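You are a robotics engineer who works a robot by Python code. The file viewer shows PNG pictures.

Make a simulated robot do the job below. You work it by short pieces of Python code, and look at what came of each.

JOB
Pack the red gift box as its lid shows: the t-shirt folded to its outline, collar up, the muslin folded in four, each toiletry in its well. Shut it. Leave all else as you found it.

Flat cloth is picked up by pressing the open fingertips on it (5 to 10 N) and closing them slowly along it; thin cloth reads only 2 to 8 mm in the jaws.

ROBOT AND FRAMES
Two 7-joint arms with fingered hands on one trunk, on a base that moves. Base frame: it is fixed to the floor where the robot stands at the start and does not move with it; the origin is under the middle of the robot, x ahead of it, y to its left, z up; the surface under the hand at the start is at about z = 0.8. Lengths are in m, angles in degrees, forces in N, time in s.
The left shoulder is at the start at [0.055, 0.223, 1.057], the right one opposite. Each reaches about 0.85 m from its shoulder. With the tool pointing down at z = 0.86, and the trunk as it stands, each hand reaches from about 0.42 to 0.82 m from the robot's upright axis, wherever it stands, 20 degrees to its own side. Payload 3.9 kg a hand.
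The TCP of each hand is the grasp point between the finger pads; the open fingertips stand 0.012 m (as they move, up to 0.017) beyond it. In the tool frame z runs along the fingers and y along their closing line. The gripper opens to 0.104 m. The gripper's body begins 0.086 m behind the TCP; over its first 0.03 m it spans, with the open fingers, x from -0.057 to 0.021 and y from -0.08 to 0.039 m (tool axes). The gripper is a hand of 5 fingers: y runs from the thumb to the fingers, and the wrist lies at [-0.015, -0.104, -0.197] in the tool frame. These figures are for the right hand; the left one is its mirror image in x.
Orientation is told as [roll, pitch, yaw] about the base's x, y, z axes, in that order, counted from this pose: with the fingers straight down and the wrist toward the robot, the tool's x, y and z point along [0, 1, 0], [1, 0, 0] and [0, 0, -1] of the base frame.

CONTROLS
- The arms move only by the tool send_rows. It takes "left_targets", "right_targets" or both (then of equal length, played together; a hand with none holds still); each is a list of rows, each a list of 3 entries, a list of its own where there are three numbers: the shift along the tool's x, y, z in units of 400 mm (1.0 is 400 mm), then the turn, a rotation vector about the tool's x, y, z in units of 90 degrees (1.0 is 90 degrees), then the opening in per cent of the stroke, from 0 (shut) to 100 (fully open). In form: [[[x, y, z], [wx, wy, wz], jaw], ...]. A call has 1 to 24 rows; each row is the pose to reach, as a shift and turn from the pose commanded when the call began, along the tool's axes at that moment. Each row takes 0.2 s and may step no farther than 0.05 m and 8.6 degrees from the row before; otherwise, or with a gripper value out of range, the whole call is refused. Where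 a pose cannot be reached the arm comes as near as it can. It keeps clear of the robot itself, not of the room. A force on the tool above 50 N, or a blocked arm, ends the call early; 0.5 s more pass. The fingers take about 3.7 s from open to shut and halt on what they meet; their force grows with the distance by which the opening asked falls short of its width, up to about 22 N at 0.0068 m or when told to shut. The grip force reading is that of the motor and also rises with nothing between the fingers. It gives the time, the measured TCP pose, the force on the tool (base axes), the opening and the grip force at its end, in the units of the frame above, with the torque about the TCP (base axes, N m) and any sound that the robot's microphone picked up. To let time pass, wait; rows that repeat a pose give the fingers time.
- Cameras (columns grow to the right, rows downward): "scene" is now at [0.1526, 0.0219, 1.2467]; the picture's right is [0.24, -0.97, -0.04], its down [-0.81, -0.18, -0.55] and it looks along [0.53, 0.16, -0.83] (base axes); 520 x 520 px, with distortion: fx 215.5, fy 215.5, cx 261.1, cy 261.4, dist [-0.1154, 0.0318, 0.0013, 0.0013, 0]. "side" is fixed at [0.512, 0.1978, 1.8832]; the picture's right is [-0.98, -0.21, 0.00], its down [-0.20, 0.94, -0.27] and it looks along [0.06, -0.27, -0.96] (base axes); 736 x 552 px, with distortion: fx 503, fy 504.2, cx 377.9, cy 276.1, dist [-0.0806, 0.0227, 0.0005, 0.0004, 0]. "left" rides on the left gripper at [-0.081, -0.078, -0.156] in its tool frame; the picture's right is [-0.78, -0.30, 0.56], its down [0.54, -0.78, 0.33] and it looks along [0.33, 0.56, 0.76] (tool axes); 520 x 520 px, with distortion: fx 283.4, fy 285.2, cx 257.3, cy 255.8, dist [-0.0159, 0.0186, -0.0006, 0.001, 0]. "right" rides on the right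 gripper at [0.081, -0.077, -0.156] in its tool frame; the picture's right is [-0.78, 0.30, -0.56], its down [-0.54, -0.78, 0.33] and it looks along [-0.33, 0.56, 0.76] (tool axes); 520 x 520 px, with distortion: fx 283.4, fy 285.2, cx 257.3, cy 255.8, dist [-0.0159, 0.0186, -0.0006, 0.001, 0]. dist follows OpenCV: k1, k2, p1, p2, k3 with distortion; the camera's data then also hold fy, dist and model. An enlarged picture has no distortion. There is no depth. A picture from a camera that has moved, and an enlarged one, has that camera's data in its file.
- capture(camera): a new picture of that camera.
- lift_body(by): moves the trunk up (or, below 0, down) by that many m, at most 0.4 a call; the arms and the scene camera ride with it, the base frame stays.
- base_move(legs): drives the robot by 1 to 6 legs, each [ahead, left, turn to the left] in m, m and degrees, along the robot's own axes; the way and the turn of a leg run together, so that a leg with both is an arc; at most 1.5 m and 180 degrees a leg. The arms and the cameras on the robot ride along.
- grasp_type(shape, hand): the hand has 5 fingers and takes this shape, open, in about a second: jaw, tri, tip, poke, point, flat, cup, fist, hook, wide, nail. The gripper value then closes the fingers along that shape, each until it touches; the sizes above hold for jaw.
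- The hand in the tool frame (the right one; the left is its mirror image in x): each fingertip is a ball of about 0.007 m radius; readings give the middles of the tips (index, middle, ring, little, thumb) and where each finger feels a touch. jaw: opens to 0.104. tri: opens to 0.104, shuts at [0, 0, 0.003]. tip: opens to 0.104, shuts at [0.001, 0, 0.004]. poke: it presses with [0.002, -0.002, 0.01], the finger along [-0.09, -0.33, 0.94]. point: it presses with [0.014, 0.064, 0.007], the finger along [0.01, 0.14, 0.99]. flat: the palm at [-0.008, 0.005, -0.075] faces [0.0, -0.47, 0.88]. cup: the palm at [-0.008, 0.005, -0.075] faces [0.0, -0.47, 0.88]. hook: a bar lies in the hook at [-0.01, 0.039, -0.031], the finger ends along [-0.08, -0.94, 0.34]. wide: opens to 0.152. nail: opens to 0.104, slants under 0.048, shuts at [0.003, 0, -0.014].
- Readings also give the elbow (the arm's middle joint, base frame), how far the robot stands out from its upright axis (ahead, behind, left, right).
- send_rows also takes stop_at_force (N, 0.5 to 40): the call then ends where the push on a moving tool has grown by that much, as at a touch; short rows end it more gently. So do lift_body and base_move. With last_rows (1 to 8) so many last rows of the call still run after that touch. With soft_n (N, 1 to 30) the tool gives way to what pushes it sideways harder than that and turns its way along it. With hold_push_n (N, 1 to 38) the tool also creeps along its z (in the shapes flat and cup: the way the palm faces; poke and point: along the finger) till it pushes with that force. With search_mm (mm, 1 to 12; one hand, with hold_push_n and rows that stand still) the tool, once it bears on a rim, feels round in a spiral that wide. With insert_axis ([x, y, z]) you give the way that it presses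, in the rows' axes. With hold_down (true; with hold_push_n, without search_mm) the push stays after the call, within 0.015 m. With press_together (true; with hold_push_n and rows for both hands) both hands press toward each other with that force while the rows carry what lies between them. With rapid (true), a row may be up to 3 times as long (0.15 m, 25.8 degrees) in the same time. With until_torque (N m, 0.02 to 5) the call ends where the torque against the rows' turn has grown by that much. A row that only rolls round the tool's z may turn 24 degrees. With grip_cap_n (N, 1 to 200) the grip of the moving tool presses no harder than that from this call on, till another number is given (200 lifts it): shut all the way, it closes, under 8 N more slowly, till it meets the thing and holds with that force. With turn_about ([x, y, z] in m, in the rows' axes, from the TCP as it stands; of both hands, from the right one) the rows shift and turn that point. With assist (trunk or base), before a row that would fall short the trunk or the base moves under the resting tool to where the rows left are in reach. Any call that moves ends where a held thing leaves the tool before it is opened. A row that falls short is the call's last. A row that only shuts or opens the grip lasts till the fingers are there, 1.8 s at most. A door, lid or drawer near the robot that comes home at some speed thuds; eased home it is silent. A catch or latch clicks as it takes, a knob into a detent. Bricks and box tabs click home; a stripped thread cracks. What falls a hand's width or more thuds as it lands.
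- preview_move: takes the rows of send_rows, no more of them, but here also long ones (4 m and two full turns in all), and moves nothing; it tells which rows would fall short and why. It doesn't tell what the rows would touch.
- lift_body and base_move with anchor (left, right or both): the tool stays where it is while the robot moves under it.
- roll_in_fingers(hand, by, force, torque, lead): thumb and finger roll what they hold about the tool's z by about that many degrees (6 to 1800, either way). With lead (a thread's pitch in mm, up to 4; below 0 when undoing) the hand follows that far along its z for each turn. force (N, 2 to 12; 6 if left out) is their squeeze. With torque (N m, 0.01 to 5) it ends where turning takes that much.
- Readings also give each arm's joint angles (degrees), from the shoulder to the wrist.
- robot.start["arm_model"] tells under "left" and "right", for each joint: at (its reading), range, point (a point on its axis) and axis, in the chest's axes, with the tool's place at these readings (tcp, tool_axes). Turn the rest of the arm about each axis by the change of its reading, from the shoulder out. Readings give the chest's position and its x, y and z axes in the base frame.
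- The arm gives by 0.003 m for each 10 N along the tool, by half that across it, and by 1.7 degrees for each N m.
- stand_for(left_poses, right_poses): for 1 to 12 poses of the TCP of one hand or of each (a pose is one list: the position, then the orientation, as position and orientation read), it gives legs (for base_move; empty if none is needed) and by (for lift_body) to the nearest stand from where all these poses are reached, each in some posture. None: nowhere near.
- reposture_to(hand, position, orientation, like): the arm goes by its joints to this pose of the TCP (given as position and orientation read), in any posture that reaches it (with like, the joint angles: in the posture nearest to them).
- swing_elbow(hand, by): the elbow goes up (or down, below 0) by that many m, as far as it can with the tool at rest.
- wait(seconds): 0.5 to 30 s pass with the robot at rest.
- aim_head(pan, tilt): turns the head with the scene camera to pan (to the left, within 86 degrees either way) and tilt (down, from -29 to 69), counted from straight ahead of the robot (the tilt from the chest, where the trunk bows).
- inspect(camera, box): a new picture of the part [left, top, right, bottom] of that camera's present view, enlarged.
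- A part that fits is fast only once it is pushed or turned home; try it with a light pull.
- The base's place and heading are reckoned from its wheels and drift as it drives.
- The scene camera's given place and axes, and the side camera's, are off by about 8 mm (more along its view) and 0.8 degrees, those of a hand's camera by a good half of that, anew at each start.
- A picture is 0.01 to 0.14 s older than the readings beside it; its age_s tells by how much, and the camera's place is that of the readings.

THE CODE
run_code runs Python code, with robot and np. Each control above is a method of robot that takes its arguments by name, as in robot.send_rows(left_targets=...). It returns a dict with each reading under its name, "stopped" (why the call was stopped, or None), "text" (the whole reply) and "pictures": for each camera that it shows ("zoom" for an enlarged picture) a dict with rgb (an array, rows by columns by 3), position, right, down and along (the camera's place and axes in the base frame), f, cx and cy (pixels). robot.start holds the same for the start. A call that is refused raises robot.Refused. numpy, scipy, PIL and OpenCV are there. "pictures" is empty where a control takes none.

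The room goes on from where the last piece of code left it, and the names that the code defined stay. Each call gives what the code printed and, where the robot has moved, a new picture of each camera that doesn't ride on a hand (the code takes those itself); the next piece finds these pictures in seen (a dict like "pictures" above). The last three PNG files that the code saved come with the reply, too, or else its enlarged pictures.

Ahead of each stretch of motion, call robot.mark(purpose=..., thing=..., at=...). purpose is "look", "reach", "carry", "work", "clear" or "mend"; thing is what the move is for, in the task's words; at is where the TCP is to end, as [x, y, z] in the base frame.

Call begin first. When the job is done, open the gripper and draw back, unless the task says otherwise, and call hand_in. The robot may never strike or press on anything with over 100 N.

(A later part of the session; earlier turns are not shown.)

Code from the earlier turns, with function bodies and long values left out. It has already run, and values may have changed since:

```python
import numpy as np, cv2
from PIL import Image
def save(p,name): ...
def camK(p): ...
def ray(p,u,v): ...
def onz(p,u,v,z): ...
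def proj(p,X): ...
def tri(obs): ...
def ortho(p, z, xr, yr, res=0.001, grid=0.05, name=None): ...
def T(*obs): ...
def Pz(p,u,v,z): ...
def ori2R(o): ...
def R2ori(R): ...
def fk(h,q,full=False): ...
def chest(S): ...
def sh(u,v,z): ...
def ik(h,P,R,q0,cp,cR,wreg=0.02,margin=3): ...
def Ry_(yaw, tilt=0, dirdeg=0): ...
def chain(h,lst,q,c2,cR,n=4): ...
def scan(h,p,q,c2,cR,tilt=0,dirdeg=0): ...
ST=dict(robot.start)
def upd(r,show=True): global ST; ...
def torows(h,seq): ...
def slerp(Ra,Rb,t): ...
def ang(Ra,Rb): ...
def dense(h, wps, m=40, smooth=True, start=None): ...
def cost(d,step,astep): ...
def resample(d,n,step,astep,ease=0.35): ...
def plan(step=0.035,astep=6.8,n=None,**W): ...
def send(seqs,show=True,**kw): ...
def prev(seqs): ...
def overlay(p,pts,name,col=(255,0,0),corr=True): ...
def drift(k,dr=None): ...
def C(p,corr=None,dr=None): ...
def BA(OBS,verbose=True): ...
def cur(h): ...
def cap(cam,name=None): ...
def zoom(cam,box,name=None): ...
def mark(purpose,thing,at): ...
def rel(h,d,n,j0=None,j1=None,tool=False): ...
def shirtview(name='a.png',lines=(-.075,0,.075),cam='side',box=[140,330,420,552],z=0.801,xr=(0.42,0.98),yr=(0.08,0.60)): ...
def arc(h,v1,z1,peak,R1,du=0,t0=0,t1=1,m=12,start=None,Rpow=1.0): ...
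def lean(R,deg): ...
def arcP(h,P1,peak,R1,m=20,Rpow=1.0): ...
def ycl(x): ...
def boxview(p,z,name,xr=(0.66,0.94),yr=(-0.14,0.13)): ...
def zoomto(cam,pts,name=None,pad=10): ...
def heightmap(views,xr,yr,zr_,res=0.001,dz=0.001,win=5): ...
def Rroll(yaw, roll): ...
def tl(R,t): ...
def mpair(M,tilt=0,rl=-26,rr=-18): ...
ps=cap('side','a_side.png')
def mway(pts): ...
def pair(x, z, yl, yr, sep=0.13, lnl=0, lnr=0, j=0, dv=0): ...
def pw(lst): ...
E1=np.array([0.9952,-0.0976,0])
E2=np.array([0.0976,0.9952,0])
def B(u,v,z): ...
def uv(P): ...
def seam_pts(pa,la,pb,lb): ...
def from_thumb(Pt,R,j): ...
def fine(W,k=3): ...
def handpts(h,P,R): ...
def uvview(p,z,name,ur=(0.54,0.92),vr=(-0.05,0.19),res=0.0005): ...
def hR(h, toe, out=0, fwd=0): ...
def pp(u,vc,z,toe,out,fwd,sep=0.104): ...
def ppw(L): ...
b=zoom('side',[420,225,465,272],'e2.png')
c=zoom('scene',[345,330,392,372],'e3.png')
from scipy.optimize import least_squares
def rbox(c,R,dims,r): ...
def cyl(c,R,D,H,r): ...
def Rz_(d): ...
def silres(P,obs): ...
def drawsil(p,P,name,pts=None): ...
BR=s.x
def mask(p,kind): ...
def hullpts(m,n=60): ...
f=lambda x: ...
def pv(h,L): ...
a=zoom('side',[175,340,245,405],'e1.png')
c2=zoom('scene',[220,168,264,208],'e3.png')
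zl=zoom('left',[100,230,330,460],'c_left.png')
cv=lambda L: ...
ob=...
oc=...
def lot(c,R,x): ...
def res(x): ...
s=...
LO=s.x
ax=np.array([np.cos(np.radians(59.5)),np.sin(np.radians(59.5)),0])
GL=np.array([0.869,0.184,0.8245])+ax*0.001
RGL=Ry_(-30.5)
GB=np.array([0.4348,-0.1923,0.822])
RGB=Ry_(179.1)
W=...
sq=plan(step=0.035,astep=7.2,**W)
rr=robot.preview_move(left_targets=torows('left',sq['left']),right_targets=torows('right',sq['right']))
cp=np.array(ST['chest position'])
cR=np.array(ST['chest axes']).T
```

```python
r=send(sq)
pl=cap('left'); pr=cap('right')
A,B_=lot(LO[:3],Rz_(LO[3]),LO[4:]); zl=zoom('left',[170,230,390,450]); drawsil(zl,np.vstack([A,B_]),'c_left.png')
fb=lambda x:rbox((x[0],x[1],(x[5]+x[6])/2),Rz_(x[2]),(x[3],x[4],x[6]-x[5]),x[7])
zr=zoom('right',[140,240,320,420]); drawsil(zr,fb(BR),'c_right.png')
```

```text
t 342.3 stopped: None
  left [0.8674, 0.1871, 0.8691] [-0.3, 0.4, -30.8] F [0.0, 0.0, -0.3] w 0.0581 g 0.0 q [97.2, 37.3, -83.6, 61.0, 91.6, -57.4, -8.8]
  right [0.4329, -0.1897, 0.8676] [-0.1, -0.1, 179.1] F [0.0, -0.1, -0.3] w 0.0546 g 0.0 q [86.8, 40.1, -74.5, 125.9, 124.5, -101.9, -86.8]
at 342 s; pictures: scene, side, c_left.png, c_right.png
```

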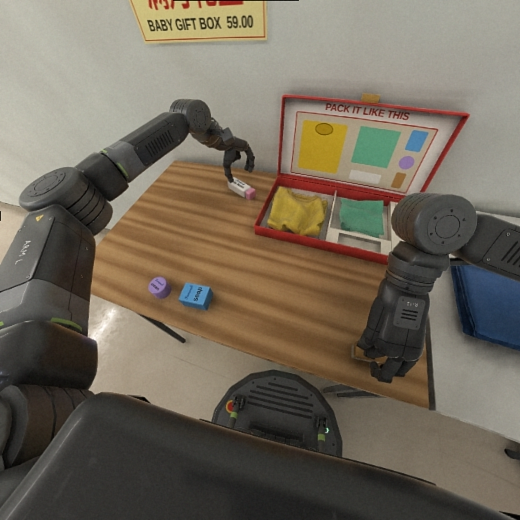

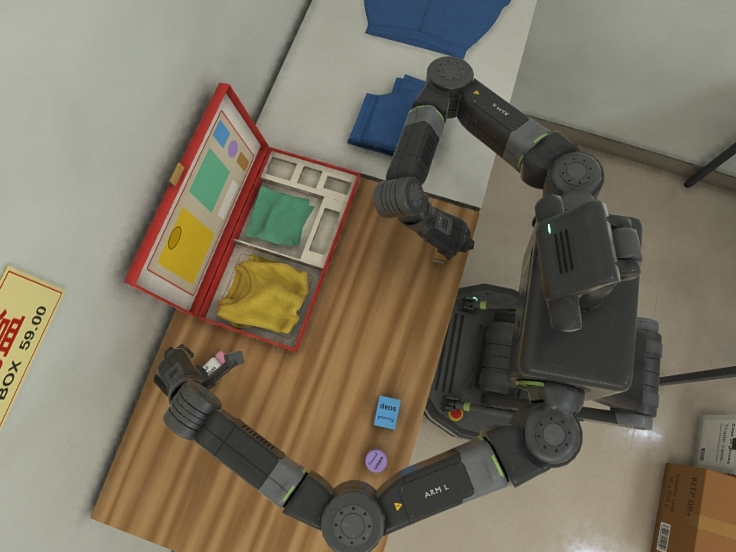

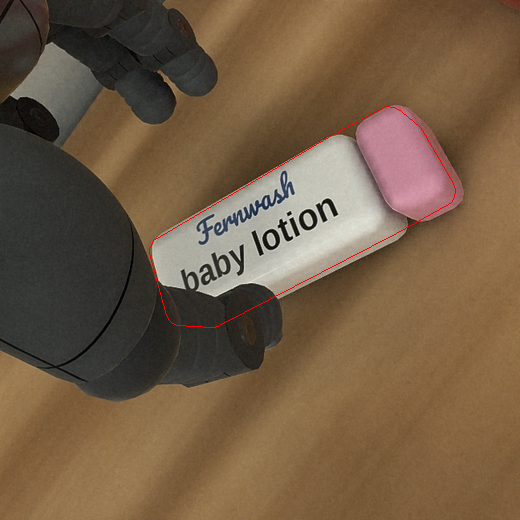

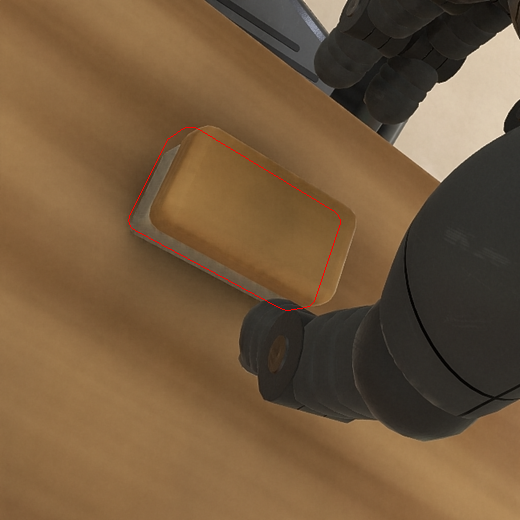

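```python
obB=[(b,[(297,160),(275,270),(252,378),(335,124),(385,135),(435,146),(451,180),(428,295),(405,405),(265,405),(320,418),(385,430),(305,133),(447,155)]),(c,[(135,147),(270,176),(400,204),(424,230),(428,295),(431,355),(125,318),(250,350),(385,381),(93,175),(93,230),(94,285),(110,150),(420,376)]),
     (zr,[(215,126),(280,164),(348,205),(356,222),(345,260),(333,298),(318,305),(290,299),(225,264),(157,229),(151,210),(168,172),(186,135),(200,126)])]
s=least_squares(lambda x:silres(fb(x),obB),BR,x_scale=[.001,.001,1,.001,.001,.001,.001,.001],diff_step=1e-4)
print(np.round(s.x,4),np.round(s.fun,1)); BR2=s.x
ob2=ob+[(zl,[(153,245),(160,233),(245,186),(328,137),(342,135),(406,232),(400,241),(340,270),(288,296)])]
oc2=oc+[(zl,[(357,124),(375,112),(400,104),(425,123),(445,158),(464,192),(455,207),(425,220),(400,211)])]
def res(x):
    A,B_=lot((x[0],x[1],x[2]),Rz_(x[3]),x[4:]); return np.r_[silres(A,ob2),silres(B_,oc2)]
s=least_squares(res,LO,x_scale=[.001,.001,.001,1]+[.001]*6,diff_step=1e-4); LO2=s.x; print(np.round(LO2,4),np.round(s.fun,1))
```

```text
[ 0.4339 -0.1901 89.3306  0.0554  0.0296  0.8161  0.8319  0.004 ] [ 1.   0.9  1.1 -0.2 -0.3 -0.4 -1.4 -1.5 -1.6  0.6  0.5  0.1  1.  -1.4 -0.8 -0.6 -0.4  0.9  0.6  0.3  0.3  0.9  0.8 -0.2 -0.2 -0.4 -0.5  1.2  0.1  0.4  0.5  0.1  0.3  0.3 -0.1 -0.7 -0.7 -0.3 -0.7
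 -0.4 -0.1  0. ]
[ 0.8679  0.1838  0.812  59.1462  0.0857  0.0336  0.0311  0.0196  0.0315  0.0062] [ 0.2 -0.2  0.2 -0.4 -0.2 -0.  -0.4 -1.3 -0.9 -0.7  0.4  0.4  0.4 -0.4 -0.8 -1.1  0.1  0.6  0.4  0.5  0.9  0.8 -2.1 -2.  -0.4  0.8 -0.1  0.1  0.2  1.   1.6  1.1  1.  -0.1 -0.5 -0.9 -0.7 -0.9 -0.3
  0.5  1.   0.4  0.5 -0.5 -0.5  0.5  0.5 -0.1 -0.6  0.6  0.9  0.9  0.1 -1.9 -2.1 -1.1 -0.3 -0.   0.3  1.1  1.3  1.   1.6  0.8  0.  -1.3]
at 342 s; pictures: none, as the robot has not moved
```

```python
GL=np.array([0.8682,0.1845,0.824]); RGL=Ry_(-30.8); GB=np.array([0.434,-0.1905,0.8235]); RGB=Ry_(179.2)
mark('reach','lotion and brush',GL)
sq=plan(step=0.012,left=[(GL,RGL,46)],right=[(GB,RGB,43)])
for jl,jr in [(40,37),(34,31),(0,0)]: sq['left'].append((GL,RGL,jl)); sq['right'].append((GB,RGB,jr))
r=send(sq,grip_cap_n=8); print(r['left_fingertips'],r['right_fingertips']); print([l for l in r['text'].split('\n') if 'touch' in l])
zl=zoom('left',[130,190,390,450],'c_left.png'); zr=zoom('right',[140,220,340,420],'c_right.png')
```

```text
t 345.6 stopped: None
  left [0.8658, 0.1877, 0.8237] [0.0, 0.0, -30.8] F [0.3, 0.2, -0.1] w 0.0328 g 8.3 q [92.4, 37.8, -83.6, 61.8, 89.5, -52.8, -9.0]
  right [0.4319, -0.1874, 0.8232] [-0.1, -0.1, 179.0] F [0.1, -0.2, -0.1] w 0.0254 g 8.2 q [81.4, 40.1, -77.6, 125.5, 116.8, -100.0, -89.6]
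[[-0.0085, 0.0234, 0.0044], [0.0091, 0.0238, 0.0041], [0.0244, -0.0064, -0.0639], [0.0371, -0.0059, -0.0691], [-0.0006, -0.0205, 0.0028]] [[0.0087, 0.0201, 0.004], [-0.008, 0.021, 0.0044], [-0.0248, -0.0068, -0.0602], [-0.0363, -0.0078, -0.0664], [-0.0004, -0.0194, 0.0037]]
['left_touch: [[-0.0082, 0.0176, 0.0039], [0.009, 0.0173, 0.0043], -, -, [-0.0021, -0.0147, 0.0022]]', 'right_touch: [[0.0089, 0.0151, 0.0041], [-0.0082, 0.0148, 0.0032], -, -, [0.0005, -0.0149, 0.0031]]']
at 346 s; pictures: scene, side, c_left.png, c_right.png
```

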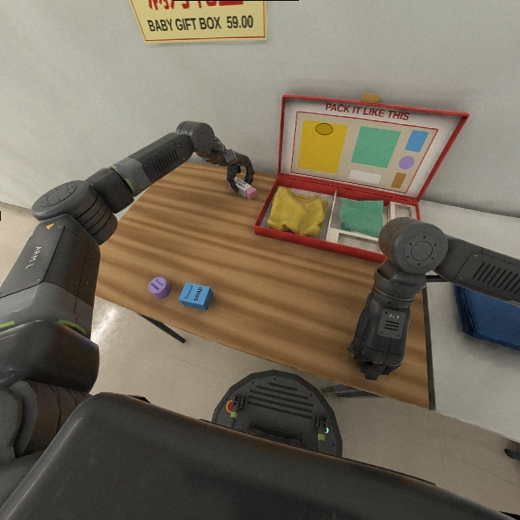

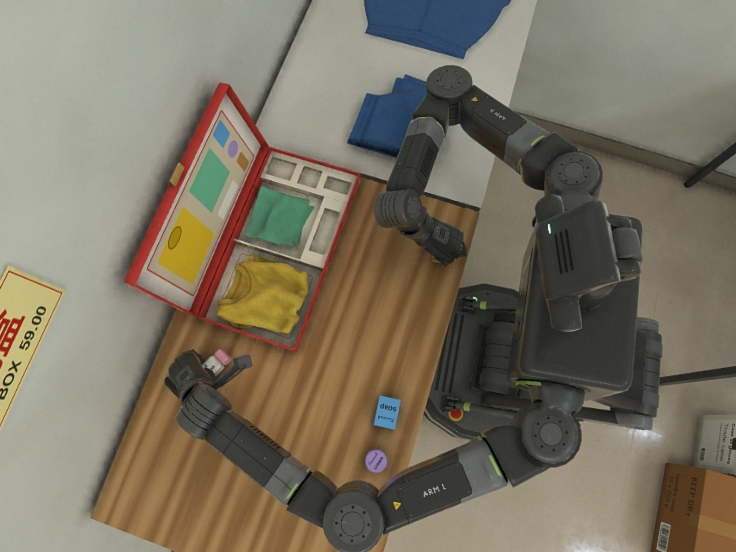

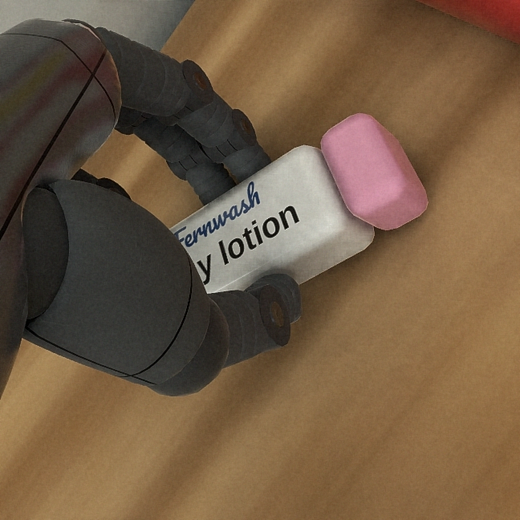

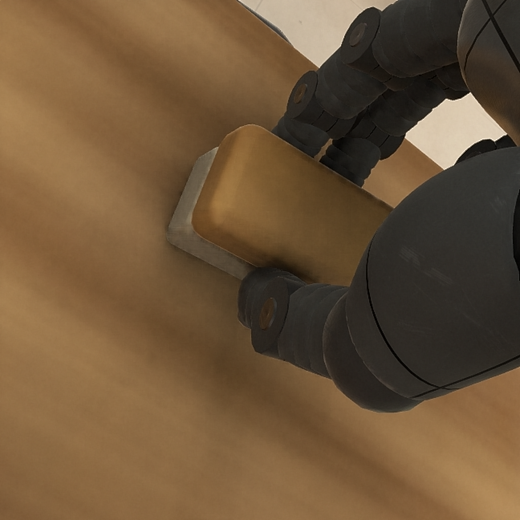

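```python
zs=zoom('side',[255,140,370,265],'c_side.png')
I=uvview(zs,0.822,'o1.png',ur=(0.67,0.92),vr=(-0.28,-0.01),res=0.0003)
```

```text
at 346 s; pictures: c_side.png, o1.png
```

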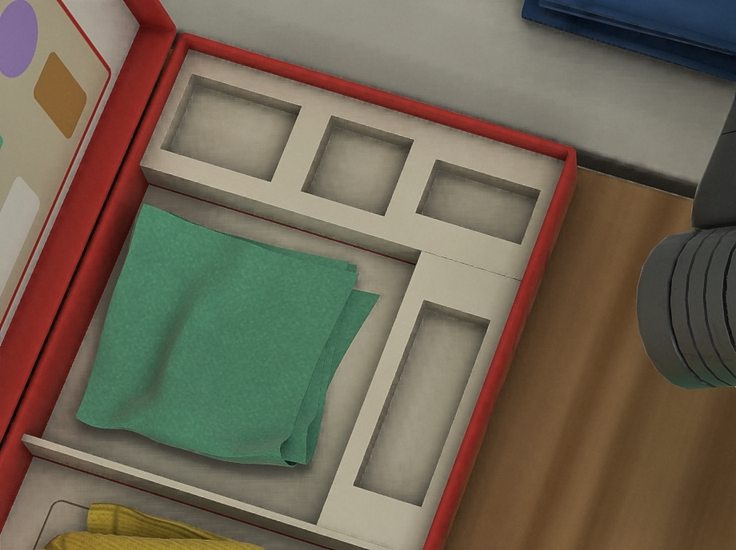

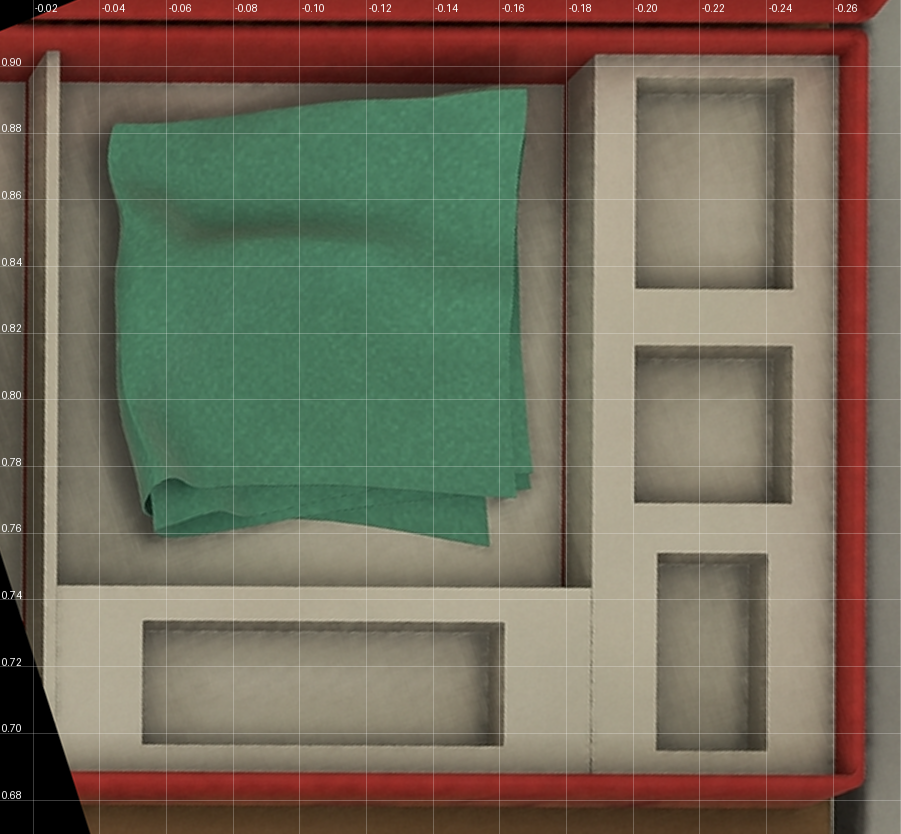

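```python
WL=dict(soap=B(0.865,-0.2244,0.822),cream=B(0.7927,-0.224,0.822),brush=B(0.7243,-0.2237,0.822),lotion=B(0.715,-0.107,0.822)); BY=-5.85
zrB=zr; PB0,RB0=cur('right'); zlL=zl; PL0,RL0=cur('left')
mark('carry','brush',WL['brush']+[0,0,0.012])
RB=Ry_(90+BY); HB=WL['brush']+[0,0,0.036]
W=dict(left=[(GL+[0,0,0.03],RGL,0),(GL+[-0.04,-0.01,0.075],Ry_(-26),0),(np.array([0.73,0.11,0.905]),Ry_(-12),0)],
       right=[(GB+[0.002,0,0.03],Ry_(176),0),(np.array([0.53,-0.225,0.895]),Ry_(140),0),(HB+[-0.02,0,0.035],Ry_(90),0),(HB+[0,0,0.015],RB,0),(HB,RB,0)])
sq=plan(step=0.028,astep=6.5,**W); print(len(sq['left']))
rr=robot.preview_move(left_targets=torows('left',sq['left']),right_targets=torows('right',sq['right'])); print(rr['text'][:100])
if 'every row is in reach' in rr['text']:
    r=send(sq); print([l for l in r['text'].split('\n') if 'touch' in l])
    zr=zoom('right',[130,230,330,430],'c_right.png'); zc=zoom('scene',[375,215,435,275],'c_scene.png'); zs=zoom('side',[305,150,370,215],'c_side.png')
```

```text
16
every row is in reach
left fingertips at the last pose, as now bent (base frame): [[0.749, 0.1, 0.90
t 350.1 stopped: None
  left [0.7281, 0.1125, 0.9043] [0.0, -0.2, -12.1] F [0.1, 0.2, -1.5] w 0.0331 g 8.0 q [104.9, 48.0, -89.2, 108.3, 66.3, -69.4, 52.8]
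  right [0.6974, -0.2896, 0.8586] [0.0, 0.2, 84.6] F [-0.2, -0.1, -0.4] w 0.0254 g 7.6 q [87.4, 54.3, -72.6, 86.2, 112.7, -75.7, -56.1]
['left_touch: [[-0.0082, 0.0182, 0.0031], [0.0088, 0.0182, 0.0031], -, -, [-0.0007, -0.0157, 0.0018]]', 'right_touch: [[0.0091, 0.0147, 0.0045], [-0.0091, 0.0148, 0.0041], -, -, [0.0022, -0.0143, 0.0028]]']
at 350 s; pictures: scene, side, c_right.png, c_scene.png, c_side.png
```

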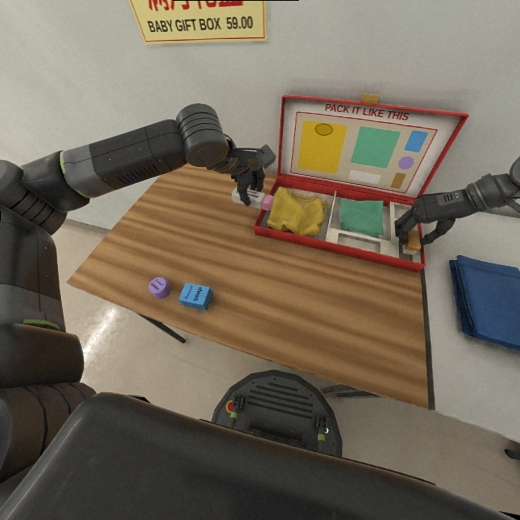

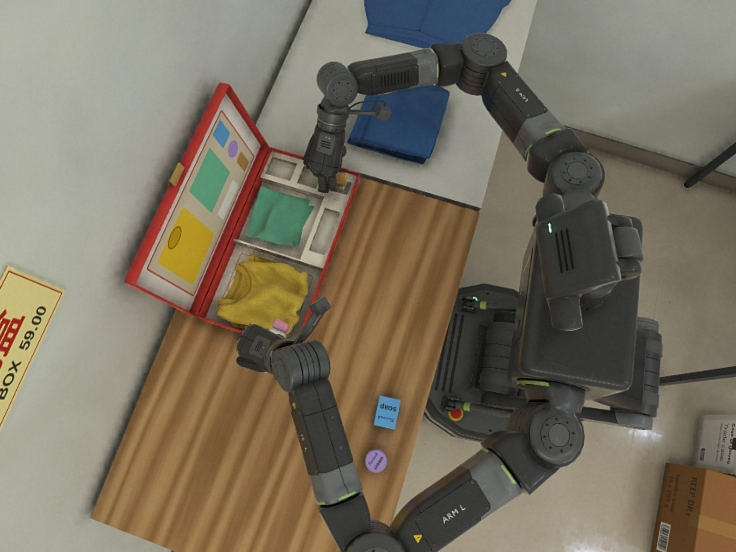

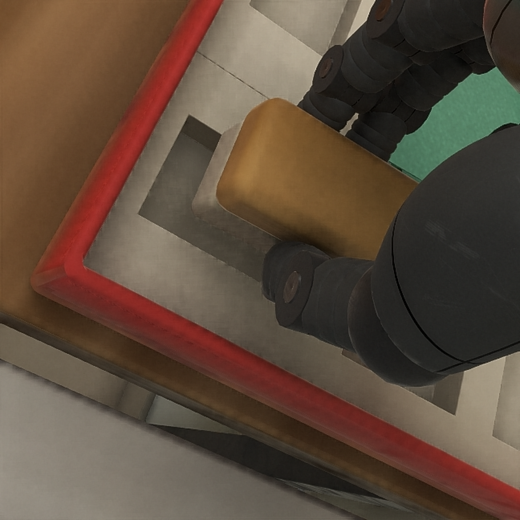

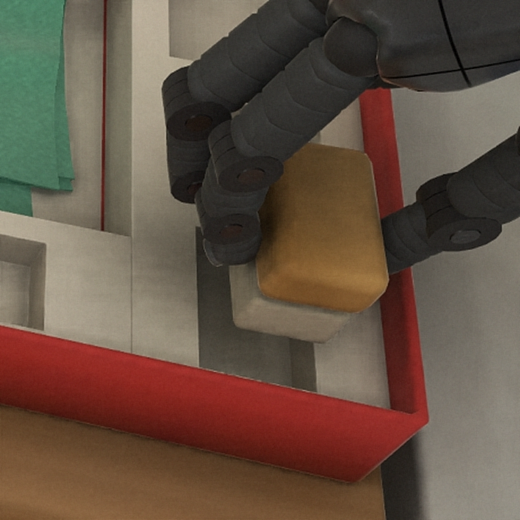

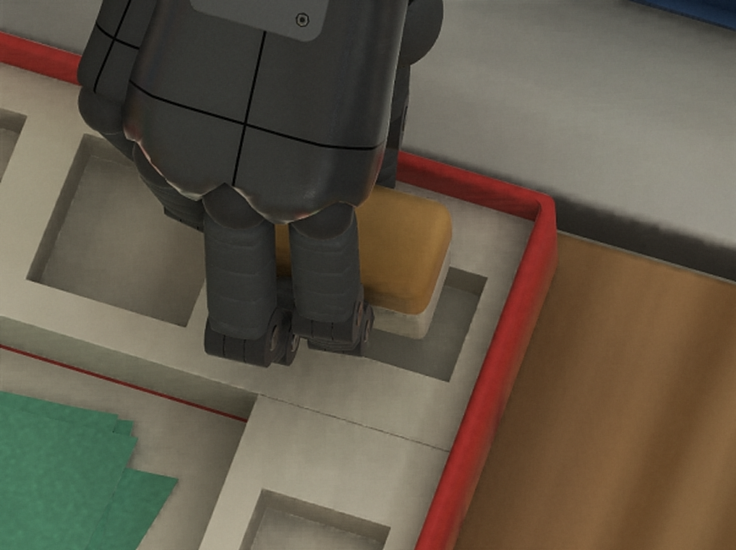

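```python
WD=dict(soap=(0.0633,0.0471),cream=(0.0471,0.0471),brush=(0.0593,0.0332),lotion=(0.0371,0.1083))
def wc(name,su,sv): return WL[name]+Rz_(BY)@np.array([su*WD[name][0]/2,sv*WD[name][1]/2,0])
def reg(p,L):
    # shift the camera so that the well corners seen match the model; returns shifted picture dict
    d=np.array([wc(*k)-Pz(p,*q,0.822) for k,q in L]); print(p['cam'],'corner offsets mm',np.round(d[:,:2]@np.c_[E1[:2],E2[:2]]*1000,1).tolist())
    q=dict(p); q['position']=np.array(p['position'])+d.mean(0); return q
zr_=reg(zr,[(('brush',-1,1),(188,115)),(('brush',-1,-1),(138,213)),(('brush',1,-1),(455,415))])
zs_=reg(zs,[(('brush',-1,-1),(488,277)),(('brush',-1,1),(450,381)),(('cream',1,1),(26,279)),(('cream',-1,1),(186,327))])
zc_=reg(zc,[(('brush',1,1),(196,226)),(('cream',-1,1),(169,57)),(('lotion',1,-1),(46,243))])
ob3=[(zr_,[(280,99),(262,103),(245,118),(230,152),(217,190),(224,208),(270,236),(350,138),(410,175)]),(zs_,[(385,189),(436,200),(452,220),(441,262),(428,300),(412,314),(370,304)]),(zc_,[(315,144),(360,151),(371,165),(380,225),(388,280),(375,302),(358,312),(310,305),(266,296),(257,275)])]
def fw(x): return rbox((x[0],x[1],x[2]),Rz_(x[3]),(0.0555,0.0297,0.0162),0.004)
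s=least_squares(lambda x:silres(fw(x),ob3),[HB[0],HB[1],0.857,BY],x_scale=[.001,.001,.001,1],diff_step=1e-4); print(np.round(s.x,4),np.round(s.fun,1))
print('offset from well (u,v) mm',uv(s.x[:3]-WL['brush'])*1000,'tcp',uv(cur('right')[0]-WL['brush'])*1000)
```

```text
right corner offsets mm [[2.4, -0.7], [2.3, -1.1], [-60.2, 6.4]]
side corner offsets mm [[0.2, -0.2], [0.3, -0.1], [0.3, -0.4], [0.2, -0.4]]
scene corner offsets mm [[0.8, 0.5], [-63.0, 0.3], [0.9, 0.3]]
[ 0.6822 -0.29    0.8588 -4.2463] [ -0.5  -0.7  -0.6  -0.5  -1.2  -0.5   0.1   0.6   0.8   0.5   1.2  -2.9 -14.8  -6.5  -1.6  -1.2  -0.6  -0.2   0.8   0.9   0.9   1.5   0.6   0.3   0.1  -1. ]
offset from well (u,v) mm [-17.    1.7  36.8] tcp [ 0.3  0.8 36.6]
at 350 s; pictures: none, as the robot has not moved
```

```python
zr_=reg(zr,[(('brush',-1,1),(188,115)),(('brush',-1,-1),(138,213)),(('cream',1,-1),(455,415))])
zc_=reg(zc,[(('brush',1,1),(196,226)),(('soap',-1,1),(169,57)),(('lotion',1,-1),(46,243))])
ob3=[(zr_,ob3[0][1]),(zs_,ob3[1][1]),(zc_,ob3[2][1])]
s=least_squares(lambda x:silres(fw(x),ob3),[HB[0],HB[1],0.857,BY],x_scale=[.001,.001,.001,1],diff_step=1e-4); print(np.round(s.x,4),np.round(s.fun,1))
print('offset from well (u,v) mm',uv(s.x[:3]-WL['brush'])*1000,'tcp',uv(cur('right')[0]-WL['brush'])*1000)
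```

```text
right corner offsets mm [[2.4, -0.7], [2.3, -1.1], [2.1, -0.8]]
scene corner offsets mm [[0.8, 0.5], [1.2, -0.0], [0.9, 0.3]]
[ 0.7041 -0.2935  0.8577 -3.8378] [-0.5 -0.   0.3  0.5 -0.1 -0.2  0.6  0.4  0.5 -0.8 -0.2  0.2 -0.2 -0.3 -0.1  0.2 -0.1  0.1  0.3  0.1 -0.1  0.4 -0.1 -0.1 -0.1  0.1]
offset from well (u,v) mm [ 5.1  0.3 35.7] tcp [ 0.3  0.8 36.6]
at 350 s; pictures: none, as the robot has not moved
```

```python
P,R=cur('right'); Pt=P-E1*0.005-E2*0.0003; Rt=Rz_(-1.6)@R
sq={'right':[(np.r_[Pt[:2],z],Rt,0) for z in (0.855,0.852,0.848,0.844,0.840,0.8355)]}
r=send(sq,stop_at_force=3)
zr=zoom('right',[130,230,330,430],'c_right.png'); zc=zoom('scene',[375,215,435,275],'c_scene.png')
```

```text
t 352.1 stopped: stopped in row 6 (right hand): the force on the tool changed by as much as was asked; the commanded pose now lies on the row's line, as far along as the tool got
  left [0.728, 0.1131, 0.9047] [0.0, -0.2, -12.1] F [0.2, 0.2, -1.2] w 0.0316 g 7.7 q [104.9, 48.1, -89.2, 108.3, 66.4, -69.4, 52.7]
  right [0.6926, -0.2894, 0.837] [0.1, 0.2, 82.9] F [-0.2, 0.0, 0.6] w 0.0254 g 8.1 q [84.6, 55.4, -72.8, 88.1, 111.2, -72.5, -55.1]
at 352 s; pictures: scene, side, c_right.png, c_scene.png
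```

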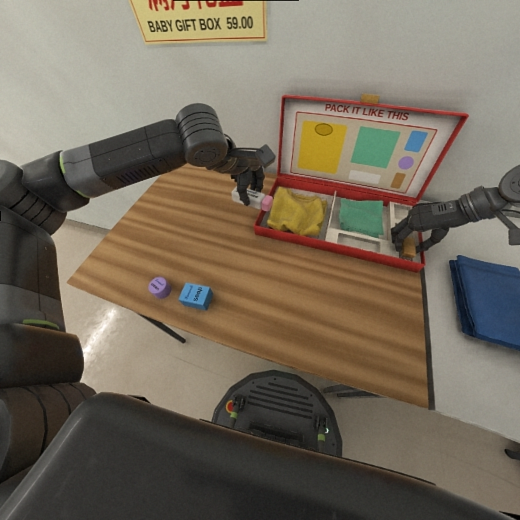

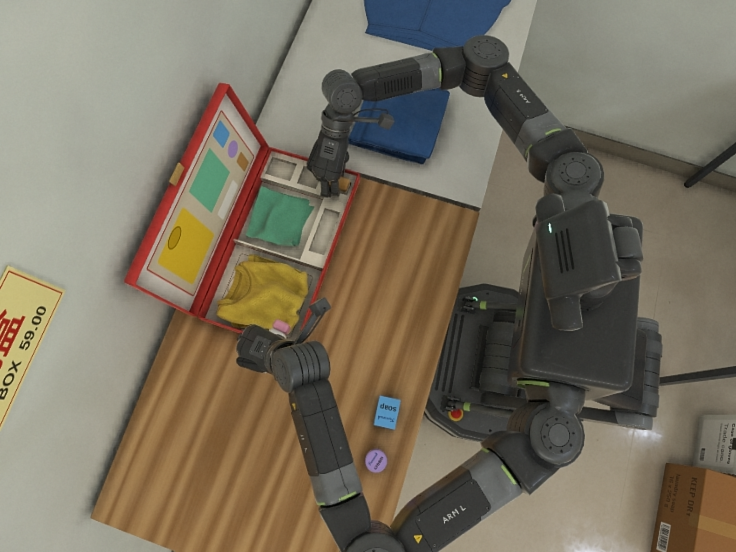

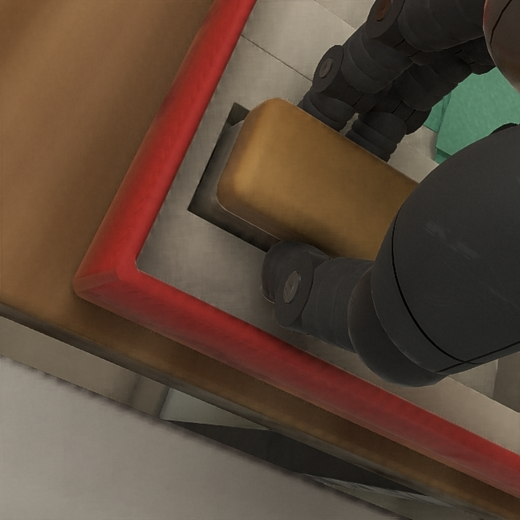

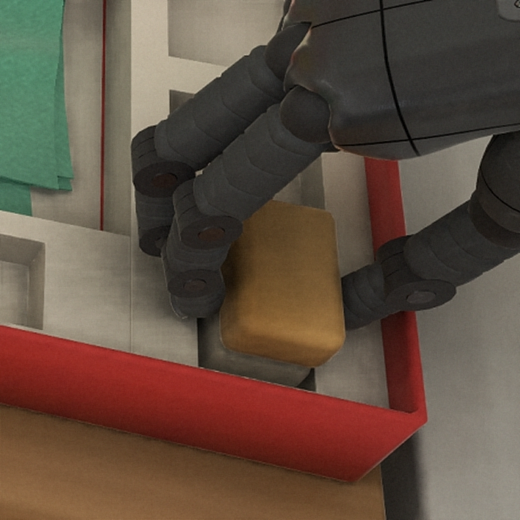

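```python
mark('clear','brush',WL['brush']+[0,0,0.09])
P,R=cur('right')
sq={'right':[(P+[0,0,0.002],R,28),(P+[0,0,0.003]+E2*0.001,R,33),(P+[0,0,0.004]+E2*0.001,R,37),(P+[0,0,0.010]+E2*0.001,R,39),(P+[0,0,0.022],R,41),(P+[0,0,0.04],R,44)]}
r=send(sq); print([l for l in r['text'].split('\n') if 'sound' in l or 'heard' in l])
zr=zoom('right',[80,230,330,480],'c_right.png'); zc=zoom('scene',[375,215,435,275],'c_scene.png')
```

```text
t 354.3 stopped: None
  left [0.7278, 0.1131, 0.9049] [0.0, -0.3, -12.1] F [0.2, 0.2, -1.0] w 0.0308 g 7.6 q [104.9, 48.1, -89.2, 108.3, 66.4, -69.4, 52.7]
  right [0.6918, -0.2895, 0.8775] [0.0, 0.1, 82.9] F [-0.2, -0.2, -0.5] w 0.0441 g 0.2 q [88.1, 55.4, -70.6, 88.4, 112.2, -76.7, -52.3]
[]
at 354 s; pictures: scene, side, c_right.png, c_scene.png
```

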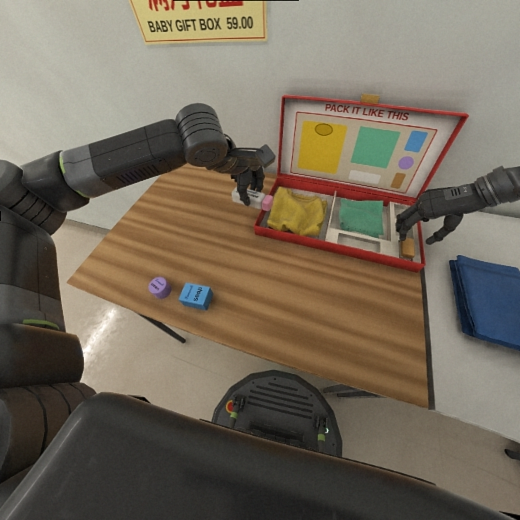

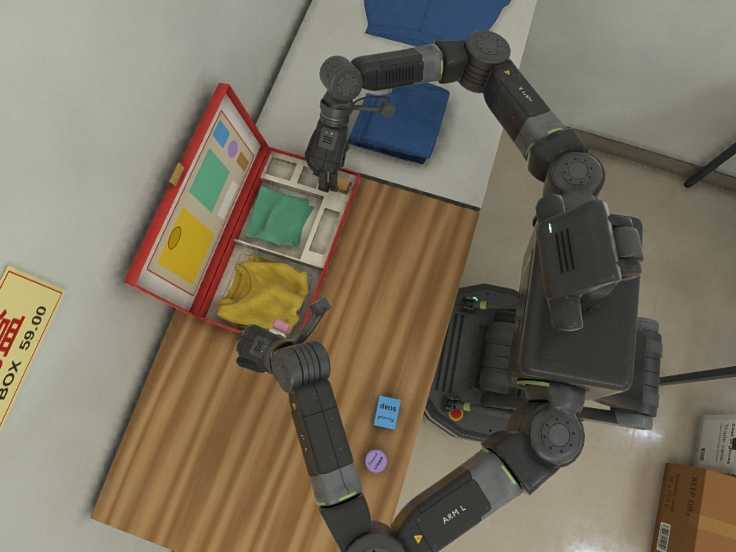

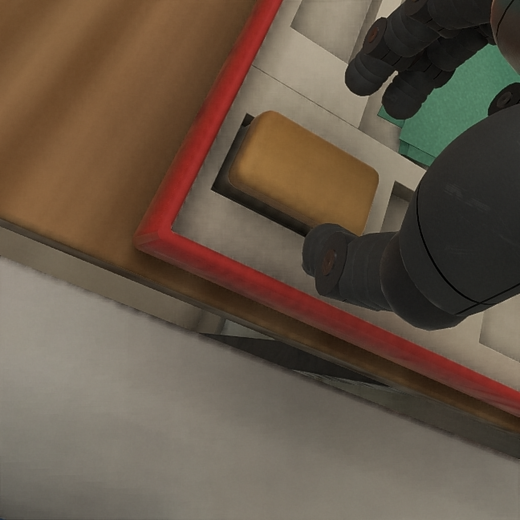

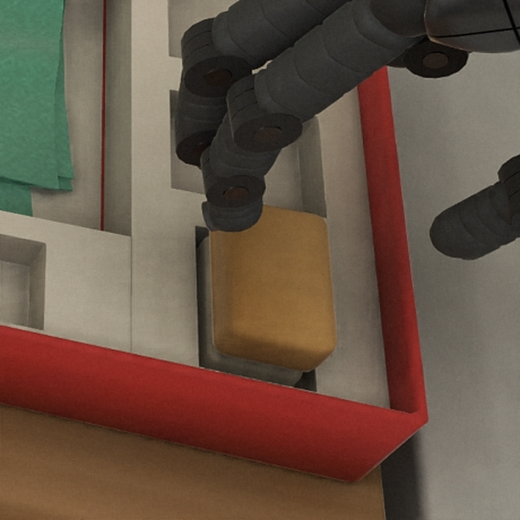

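```python
print([l for l in r['text'].split('\n') if 'touch' in l or 'fingertips' in l])
zl=zoom('left',[130,190,390,450],'c_left.png'); Image.fromarray(zlL['rgb']).save('e1.png'); zc=zoom('scene',[222,170,282,225],'c_scene.png')
```

```text
['left_fingertips: [[-0.0085, 0.0231, 0.0036], [0.0086, 0.0245, 0.004], [0.0252, -0.0049, -0.065], [0.0371, -0.0059, -0.0691], [-0.0014, -0.0208, 0.0028]]', 'left_touch: [[-0.0093, 0.0174, 0.0042], [0.0087, 0.0184, 0.0038], -, -, [-0.0013, -0.0145, 0.003]]', 'right_fingertips: [[0.0094, 0.0289, 0.0045], [-0.0074, 0.0304, 0.0038], [-0.025, -0.0071, -0.0563], [-0.035, -0.0078, -0.0627], [0.0, -0.0308, 0.0026]]']
at 354 s; pictures: c_left.png, e1.png, c_scene.png
```

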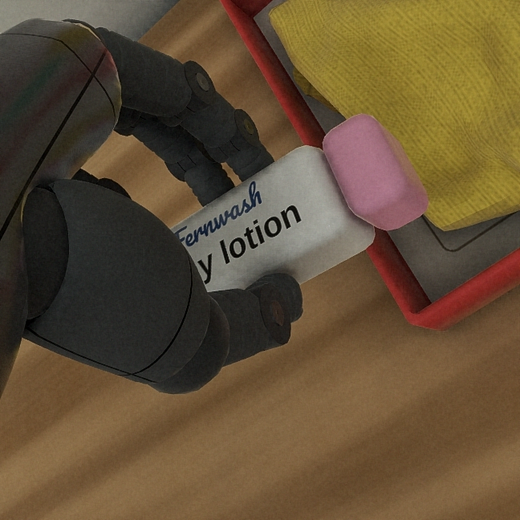

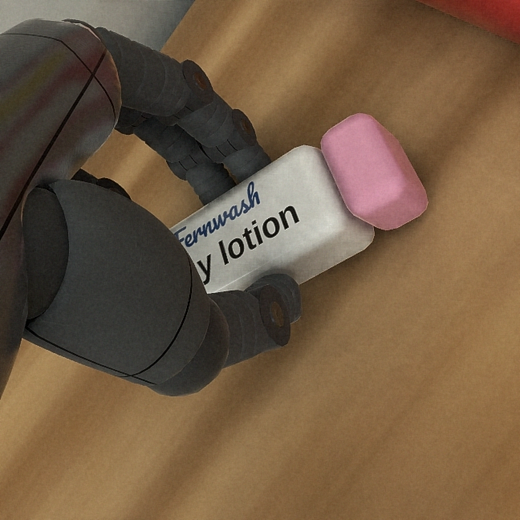

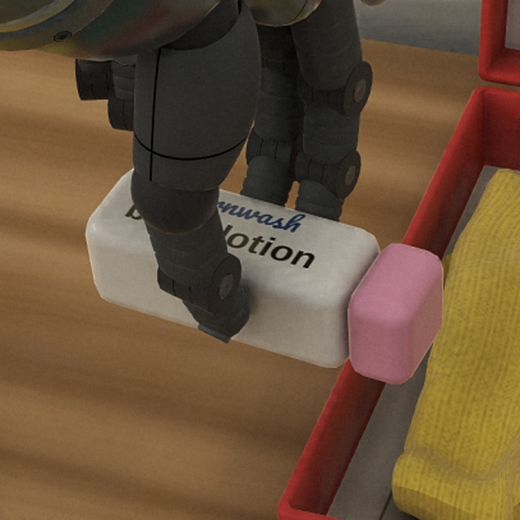

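```python
mark('carry','lotion',WL['lotion']+[0,0,0.018])
RLo=Ry_(BY); HL=WL['lotion']+[0,0,0.037]-E1*0.0015
P,R=cur('right')
W=dict(left=[(np.array([0.712,-0.08,0.897]),Ry_(-7),0),(HL+[0,0.01,0.022],RLo,0),(HL,RLo,0)],
       right=[(P+[0,-0.04,0.035],R,50),(np.array([0.68,-0.40,0.925]),Ry_(85),58)])
sq=plan(step=0.028,**W); print(len(sq['left']))
rr=robot.preview_move(left_targets=torows('left',sq['left']),right_targets=torows('right',sq['right'])); print(rr['text'][:300])
if 'every row is in reach' in rr['text']:
    r=send(sq); print([l for l in r['text'].split('\n') if 'touch' in l])
    zl=zoom('left',[180,190,440,450],'c_left.png'); zc=zoom('scene',[325,205,405,275],'c_scene.png'); zs=zoom('side',[295,165,365,275],'c_side.png')
```

```text
11
every row is in reach
left fingertips at the last pose, as now bent (base frame): [[0.72, -0.185, 0.855], [0.723, -0.167, 0.855], [0.696, -0.148, 0.924], [0.696, -0.136, 0.929], [0.677, -0.172, 0.856]]
right fingertips at the last pose, as now bent (base frame): [[0.671, -0.367, 0.921], [0.688, -0.3
t 357.8 stopped: None
  left [0.6976, -0.1736, 0.8588] [0.1, -0.1, -6.1] F [-0.1, -0.2, -1.1] w 0.0308 g 8.5 q [101.6, 0.5, -93.2, 87.1, 55.7, -81.7, 84.1]
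  right [0.6783, -0.3964, 0.9247] [0.0, 0.0, 84.6] F [-0.2, -0.3, -0.2] w 0.0597 g 0.2 q [91.4, 62.5, -66.4, 79.3, 117.4, -90.7, -64.4]
['left_touch: [[-0.0087, 0.0181, 0.0039], [0.0089, 0.0174, 0.0039], -, -, [-0.0013, -0.0162, 0.0027]]']
at 358 s; pictures: scene, side, c_left.png, c_scene.png, c_side.png
```

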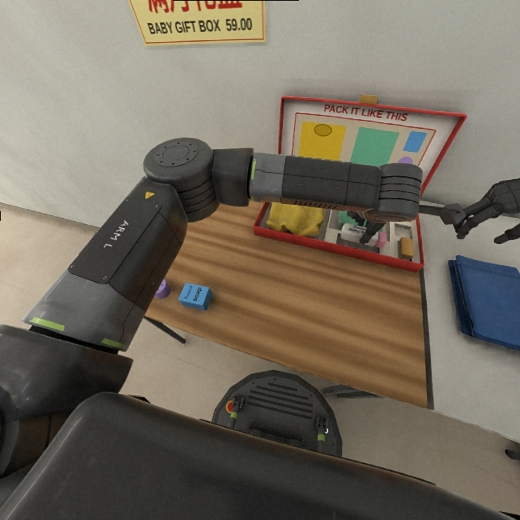

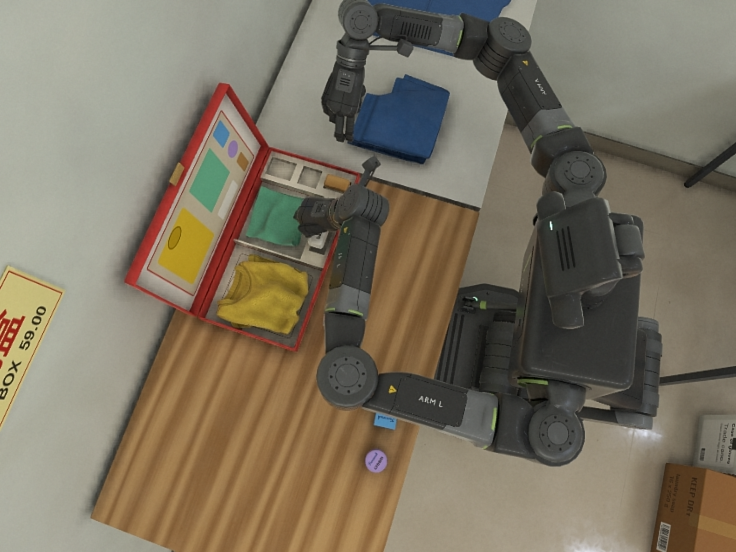

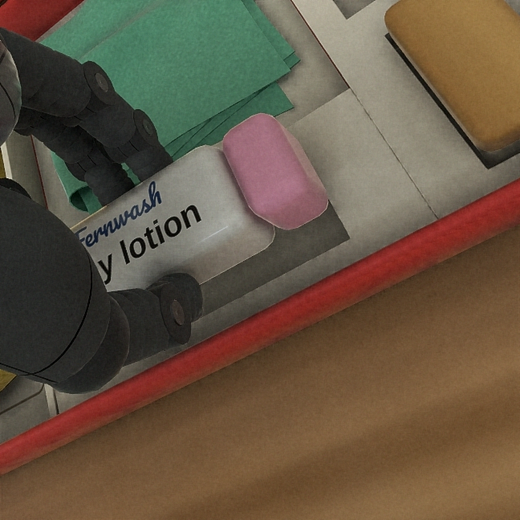

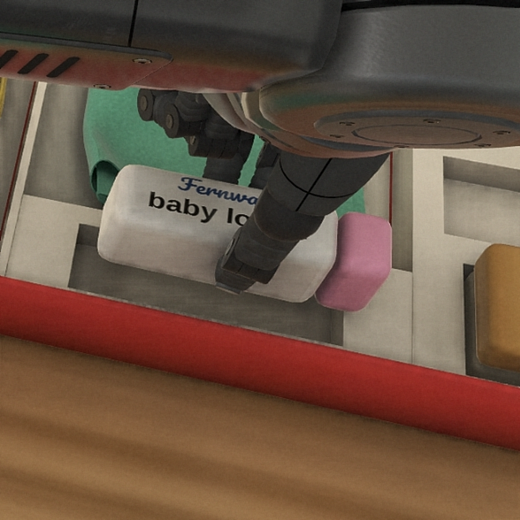

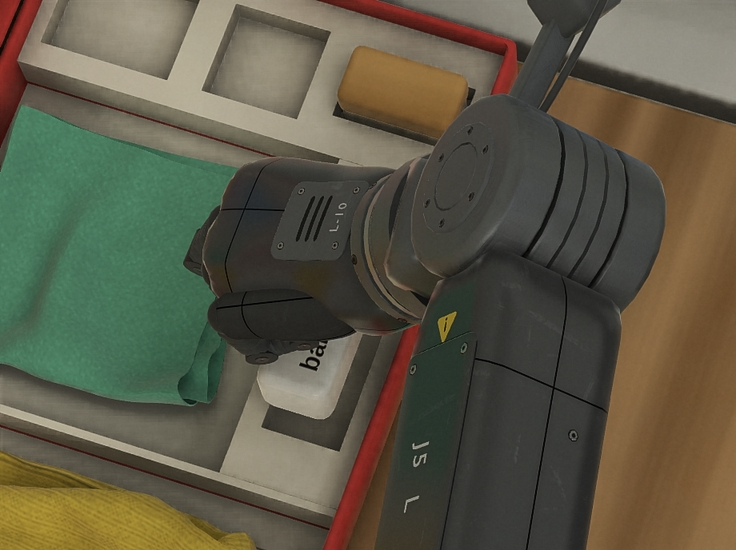

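```python
zl_=reg(zl,[(('lotion',-1,-1),(350,239)),(('brush',-1,1),(488,169)),(('brush',1,1),(384,36))])
zs_=reg(zs,[(('lotion',1,1),(261,426)),(('lotion',-1,1),(340,451)),(('cream',1,1),(202,90)),(('cream',-1,1),(298,119))])
zc_=reg(zc,[(('lotion',1,1),(78,223)),(('brush',1,1),(464,263)),(('cream',1,1),(443,155))])
ob4=[(zl_,[(150,176),(195,148),(210,145),(274,232),(270,245),(235,268),(203,284)]),(zs_,[(257,378),(264,400),(290,412),(325,418),(335,408),(345,380),(358,340)]),(zc_,[(130,165),(116,175),(104,215),(98,245),(108,260),(200,281),(300,302),(200,177),(258,190)])]
oc4=[(zl_,[(223,137),(240,122),(265,113),(282,122),(305,163),(327,200),(320,215),(295,228),(275,229),(252,210)]),(zc_,[(347,212),(382,216),(391,228),(389,270),(362,306),(350,311),(320,304)])]
def res(x):
    A,B_=lot(x[:3],Rz_(x[3]),[x[4],x[5],x[5],x[6],0.031,0.0055]); return np.r_[silres(A,ob4),silres(B_,oc4),(x[4]+x[6]-0.1043)*500]
s=least_squares(res,[HL[0],HL[1],0.848,90+BY,0.0845,0.033,0.02],x_scale=[.001,.001,.001,1,.001,.001,.001],diff_step=1e-4); print(np.round(s.x,4),np.round(s.fun,1))
print('offset from well (u,v) mm',uv(s.x[:3]-WL['lotion'])*1000,'tcp',uv(cur('left')[0]-WL['lotion'])*1000)
ob5=[(zs_,[(357,47),(410,60),(462,76),(467,95),(337,92),(345,68),(345,107),(400,126)]),(zc_,[(490,244),(476,262),(475,350),(485,366)]),(zl_,[(386,15),(392,35),(440,95),(480,148),(505,150)])]
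s2=least_squares(lambda x:silres(fw(x),ob5),[*WL['brush'][:2],0.827,BY],x_scale=[.001,.001,.001,1],diff_step=1e-4); print('brush',np.round(s2.x,4),uv(s2.x[:3]-WL['brush'])*1000,np.round(s2.fun,1))
```

```text
left corner offsets mm [[1.7, -1.3], [1.2, -1.0], [1.4, -1.4]]
side corner offsets mm [[-0.2, -0.0], [0.3, -0.2], [0.3, -0.3], [0.7, -0.4]]
scene corner offsets mm [[1.2, -0.7], [0.5, 0.6], [0.3, 0.0]]
[ 0.7044 -0.1814  0.8475 83.8124  0.0848  0.0322  0.0193] [ 0.8  0.4 -0.2 -1.2  0.   1.2  0.7  0.1  0.5  0.6 -0.4  0.7  0.4 -0.5 -0.5  0.5 -0.6 -0.3 -0.9 -0.3 -0.  -0.1 -0.8 -0.5  0.1  0.4  1.4 -1.1 -0.3 -0.1 -0.3  0.9 -1.  -1.  -0.7  0.1  0.1 -0.6 -0.4
 -0.5 -0.1]
offset from well (u,v) mm [ 3.8 -4.8 25.5] tcp [-1.5 -0.5 36.8]
brush [ 0.699  -0.293   0.8327 -6.5841] [-0.   0.3 10.7] [-0.4 -0.7 -0.6 -0.3  0.3  0.8 -1.1 -0.4  0.6 -0.1  0.1 -0.  -0.   0.3 -0.5 -0.2  1.3]
at 358 s; pictures: none, as the robot has not moved
```

```python
P,R=cur('left'); Pt=P-E1*0.0036+E2*0.0045; Rt=Rz_(0.3)@R
sq={'left':[(np.r_[Pt[:2],z],Rt,0) for z in (0.856,0.853,0.850,0.846,0.842,0.838,0.8355)]}
r=send(sq,stop_at_force=3); print([l for l in r['text'].split('\n') if 'touch' in l])
zl=zoom('left',[180,190,440,450],'c_left.png'); zc=zoom('scene',[325,205,405,275],'c_scene.png'); zs=zoom('side',[295,195,345,265],'c_side.png')
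```

```text
t 359.7 stopped: stopped in row 7 (left hand): the force on the tool changed by as much as was asked; the commanded pose now lies on the row's line, as far along as the tool got
  left [0.6944, -0.1695, 0.8433] [0.1, 0.0, -5.6] F [0.6, 0.0, -0.9] w 0.0308 g 8.0 q [99.9, 1.0, -94.0, 88.3, 54.0, -81.7, 85.6]
  right [0.6783, -0.3965, 0.9246] [0.0, 0.0, 84.6] F [-0.3, -0.1, -0.1] w 0.0597 g 0.0 q [91.4, 62.5, -66.4, 79.3, 117.4, -90.7, -64.4]
['left_touch: [[-0.0088, 0.0191, 0.0042], [0.0087, 0.0198, 0.0044], -, -, [-0.001, -0.0165, 0.0026]]']
at 360 s; pictures: scene, side, c_left.png, c_scene.png, c_side.png
```

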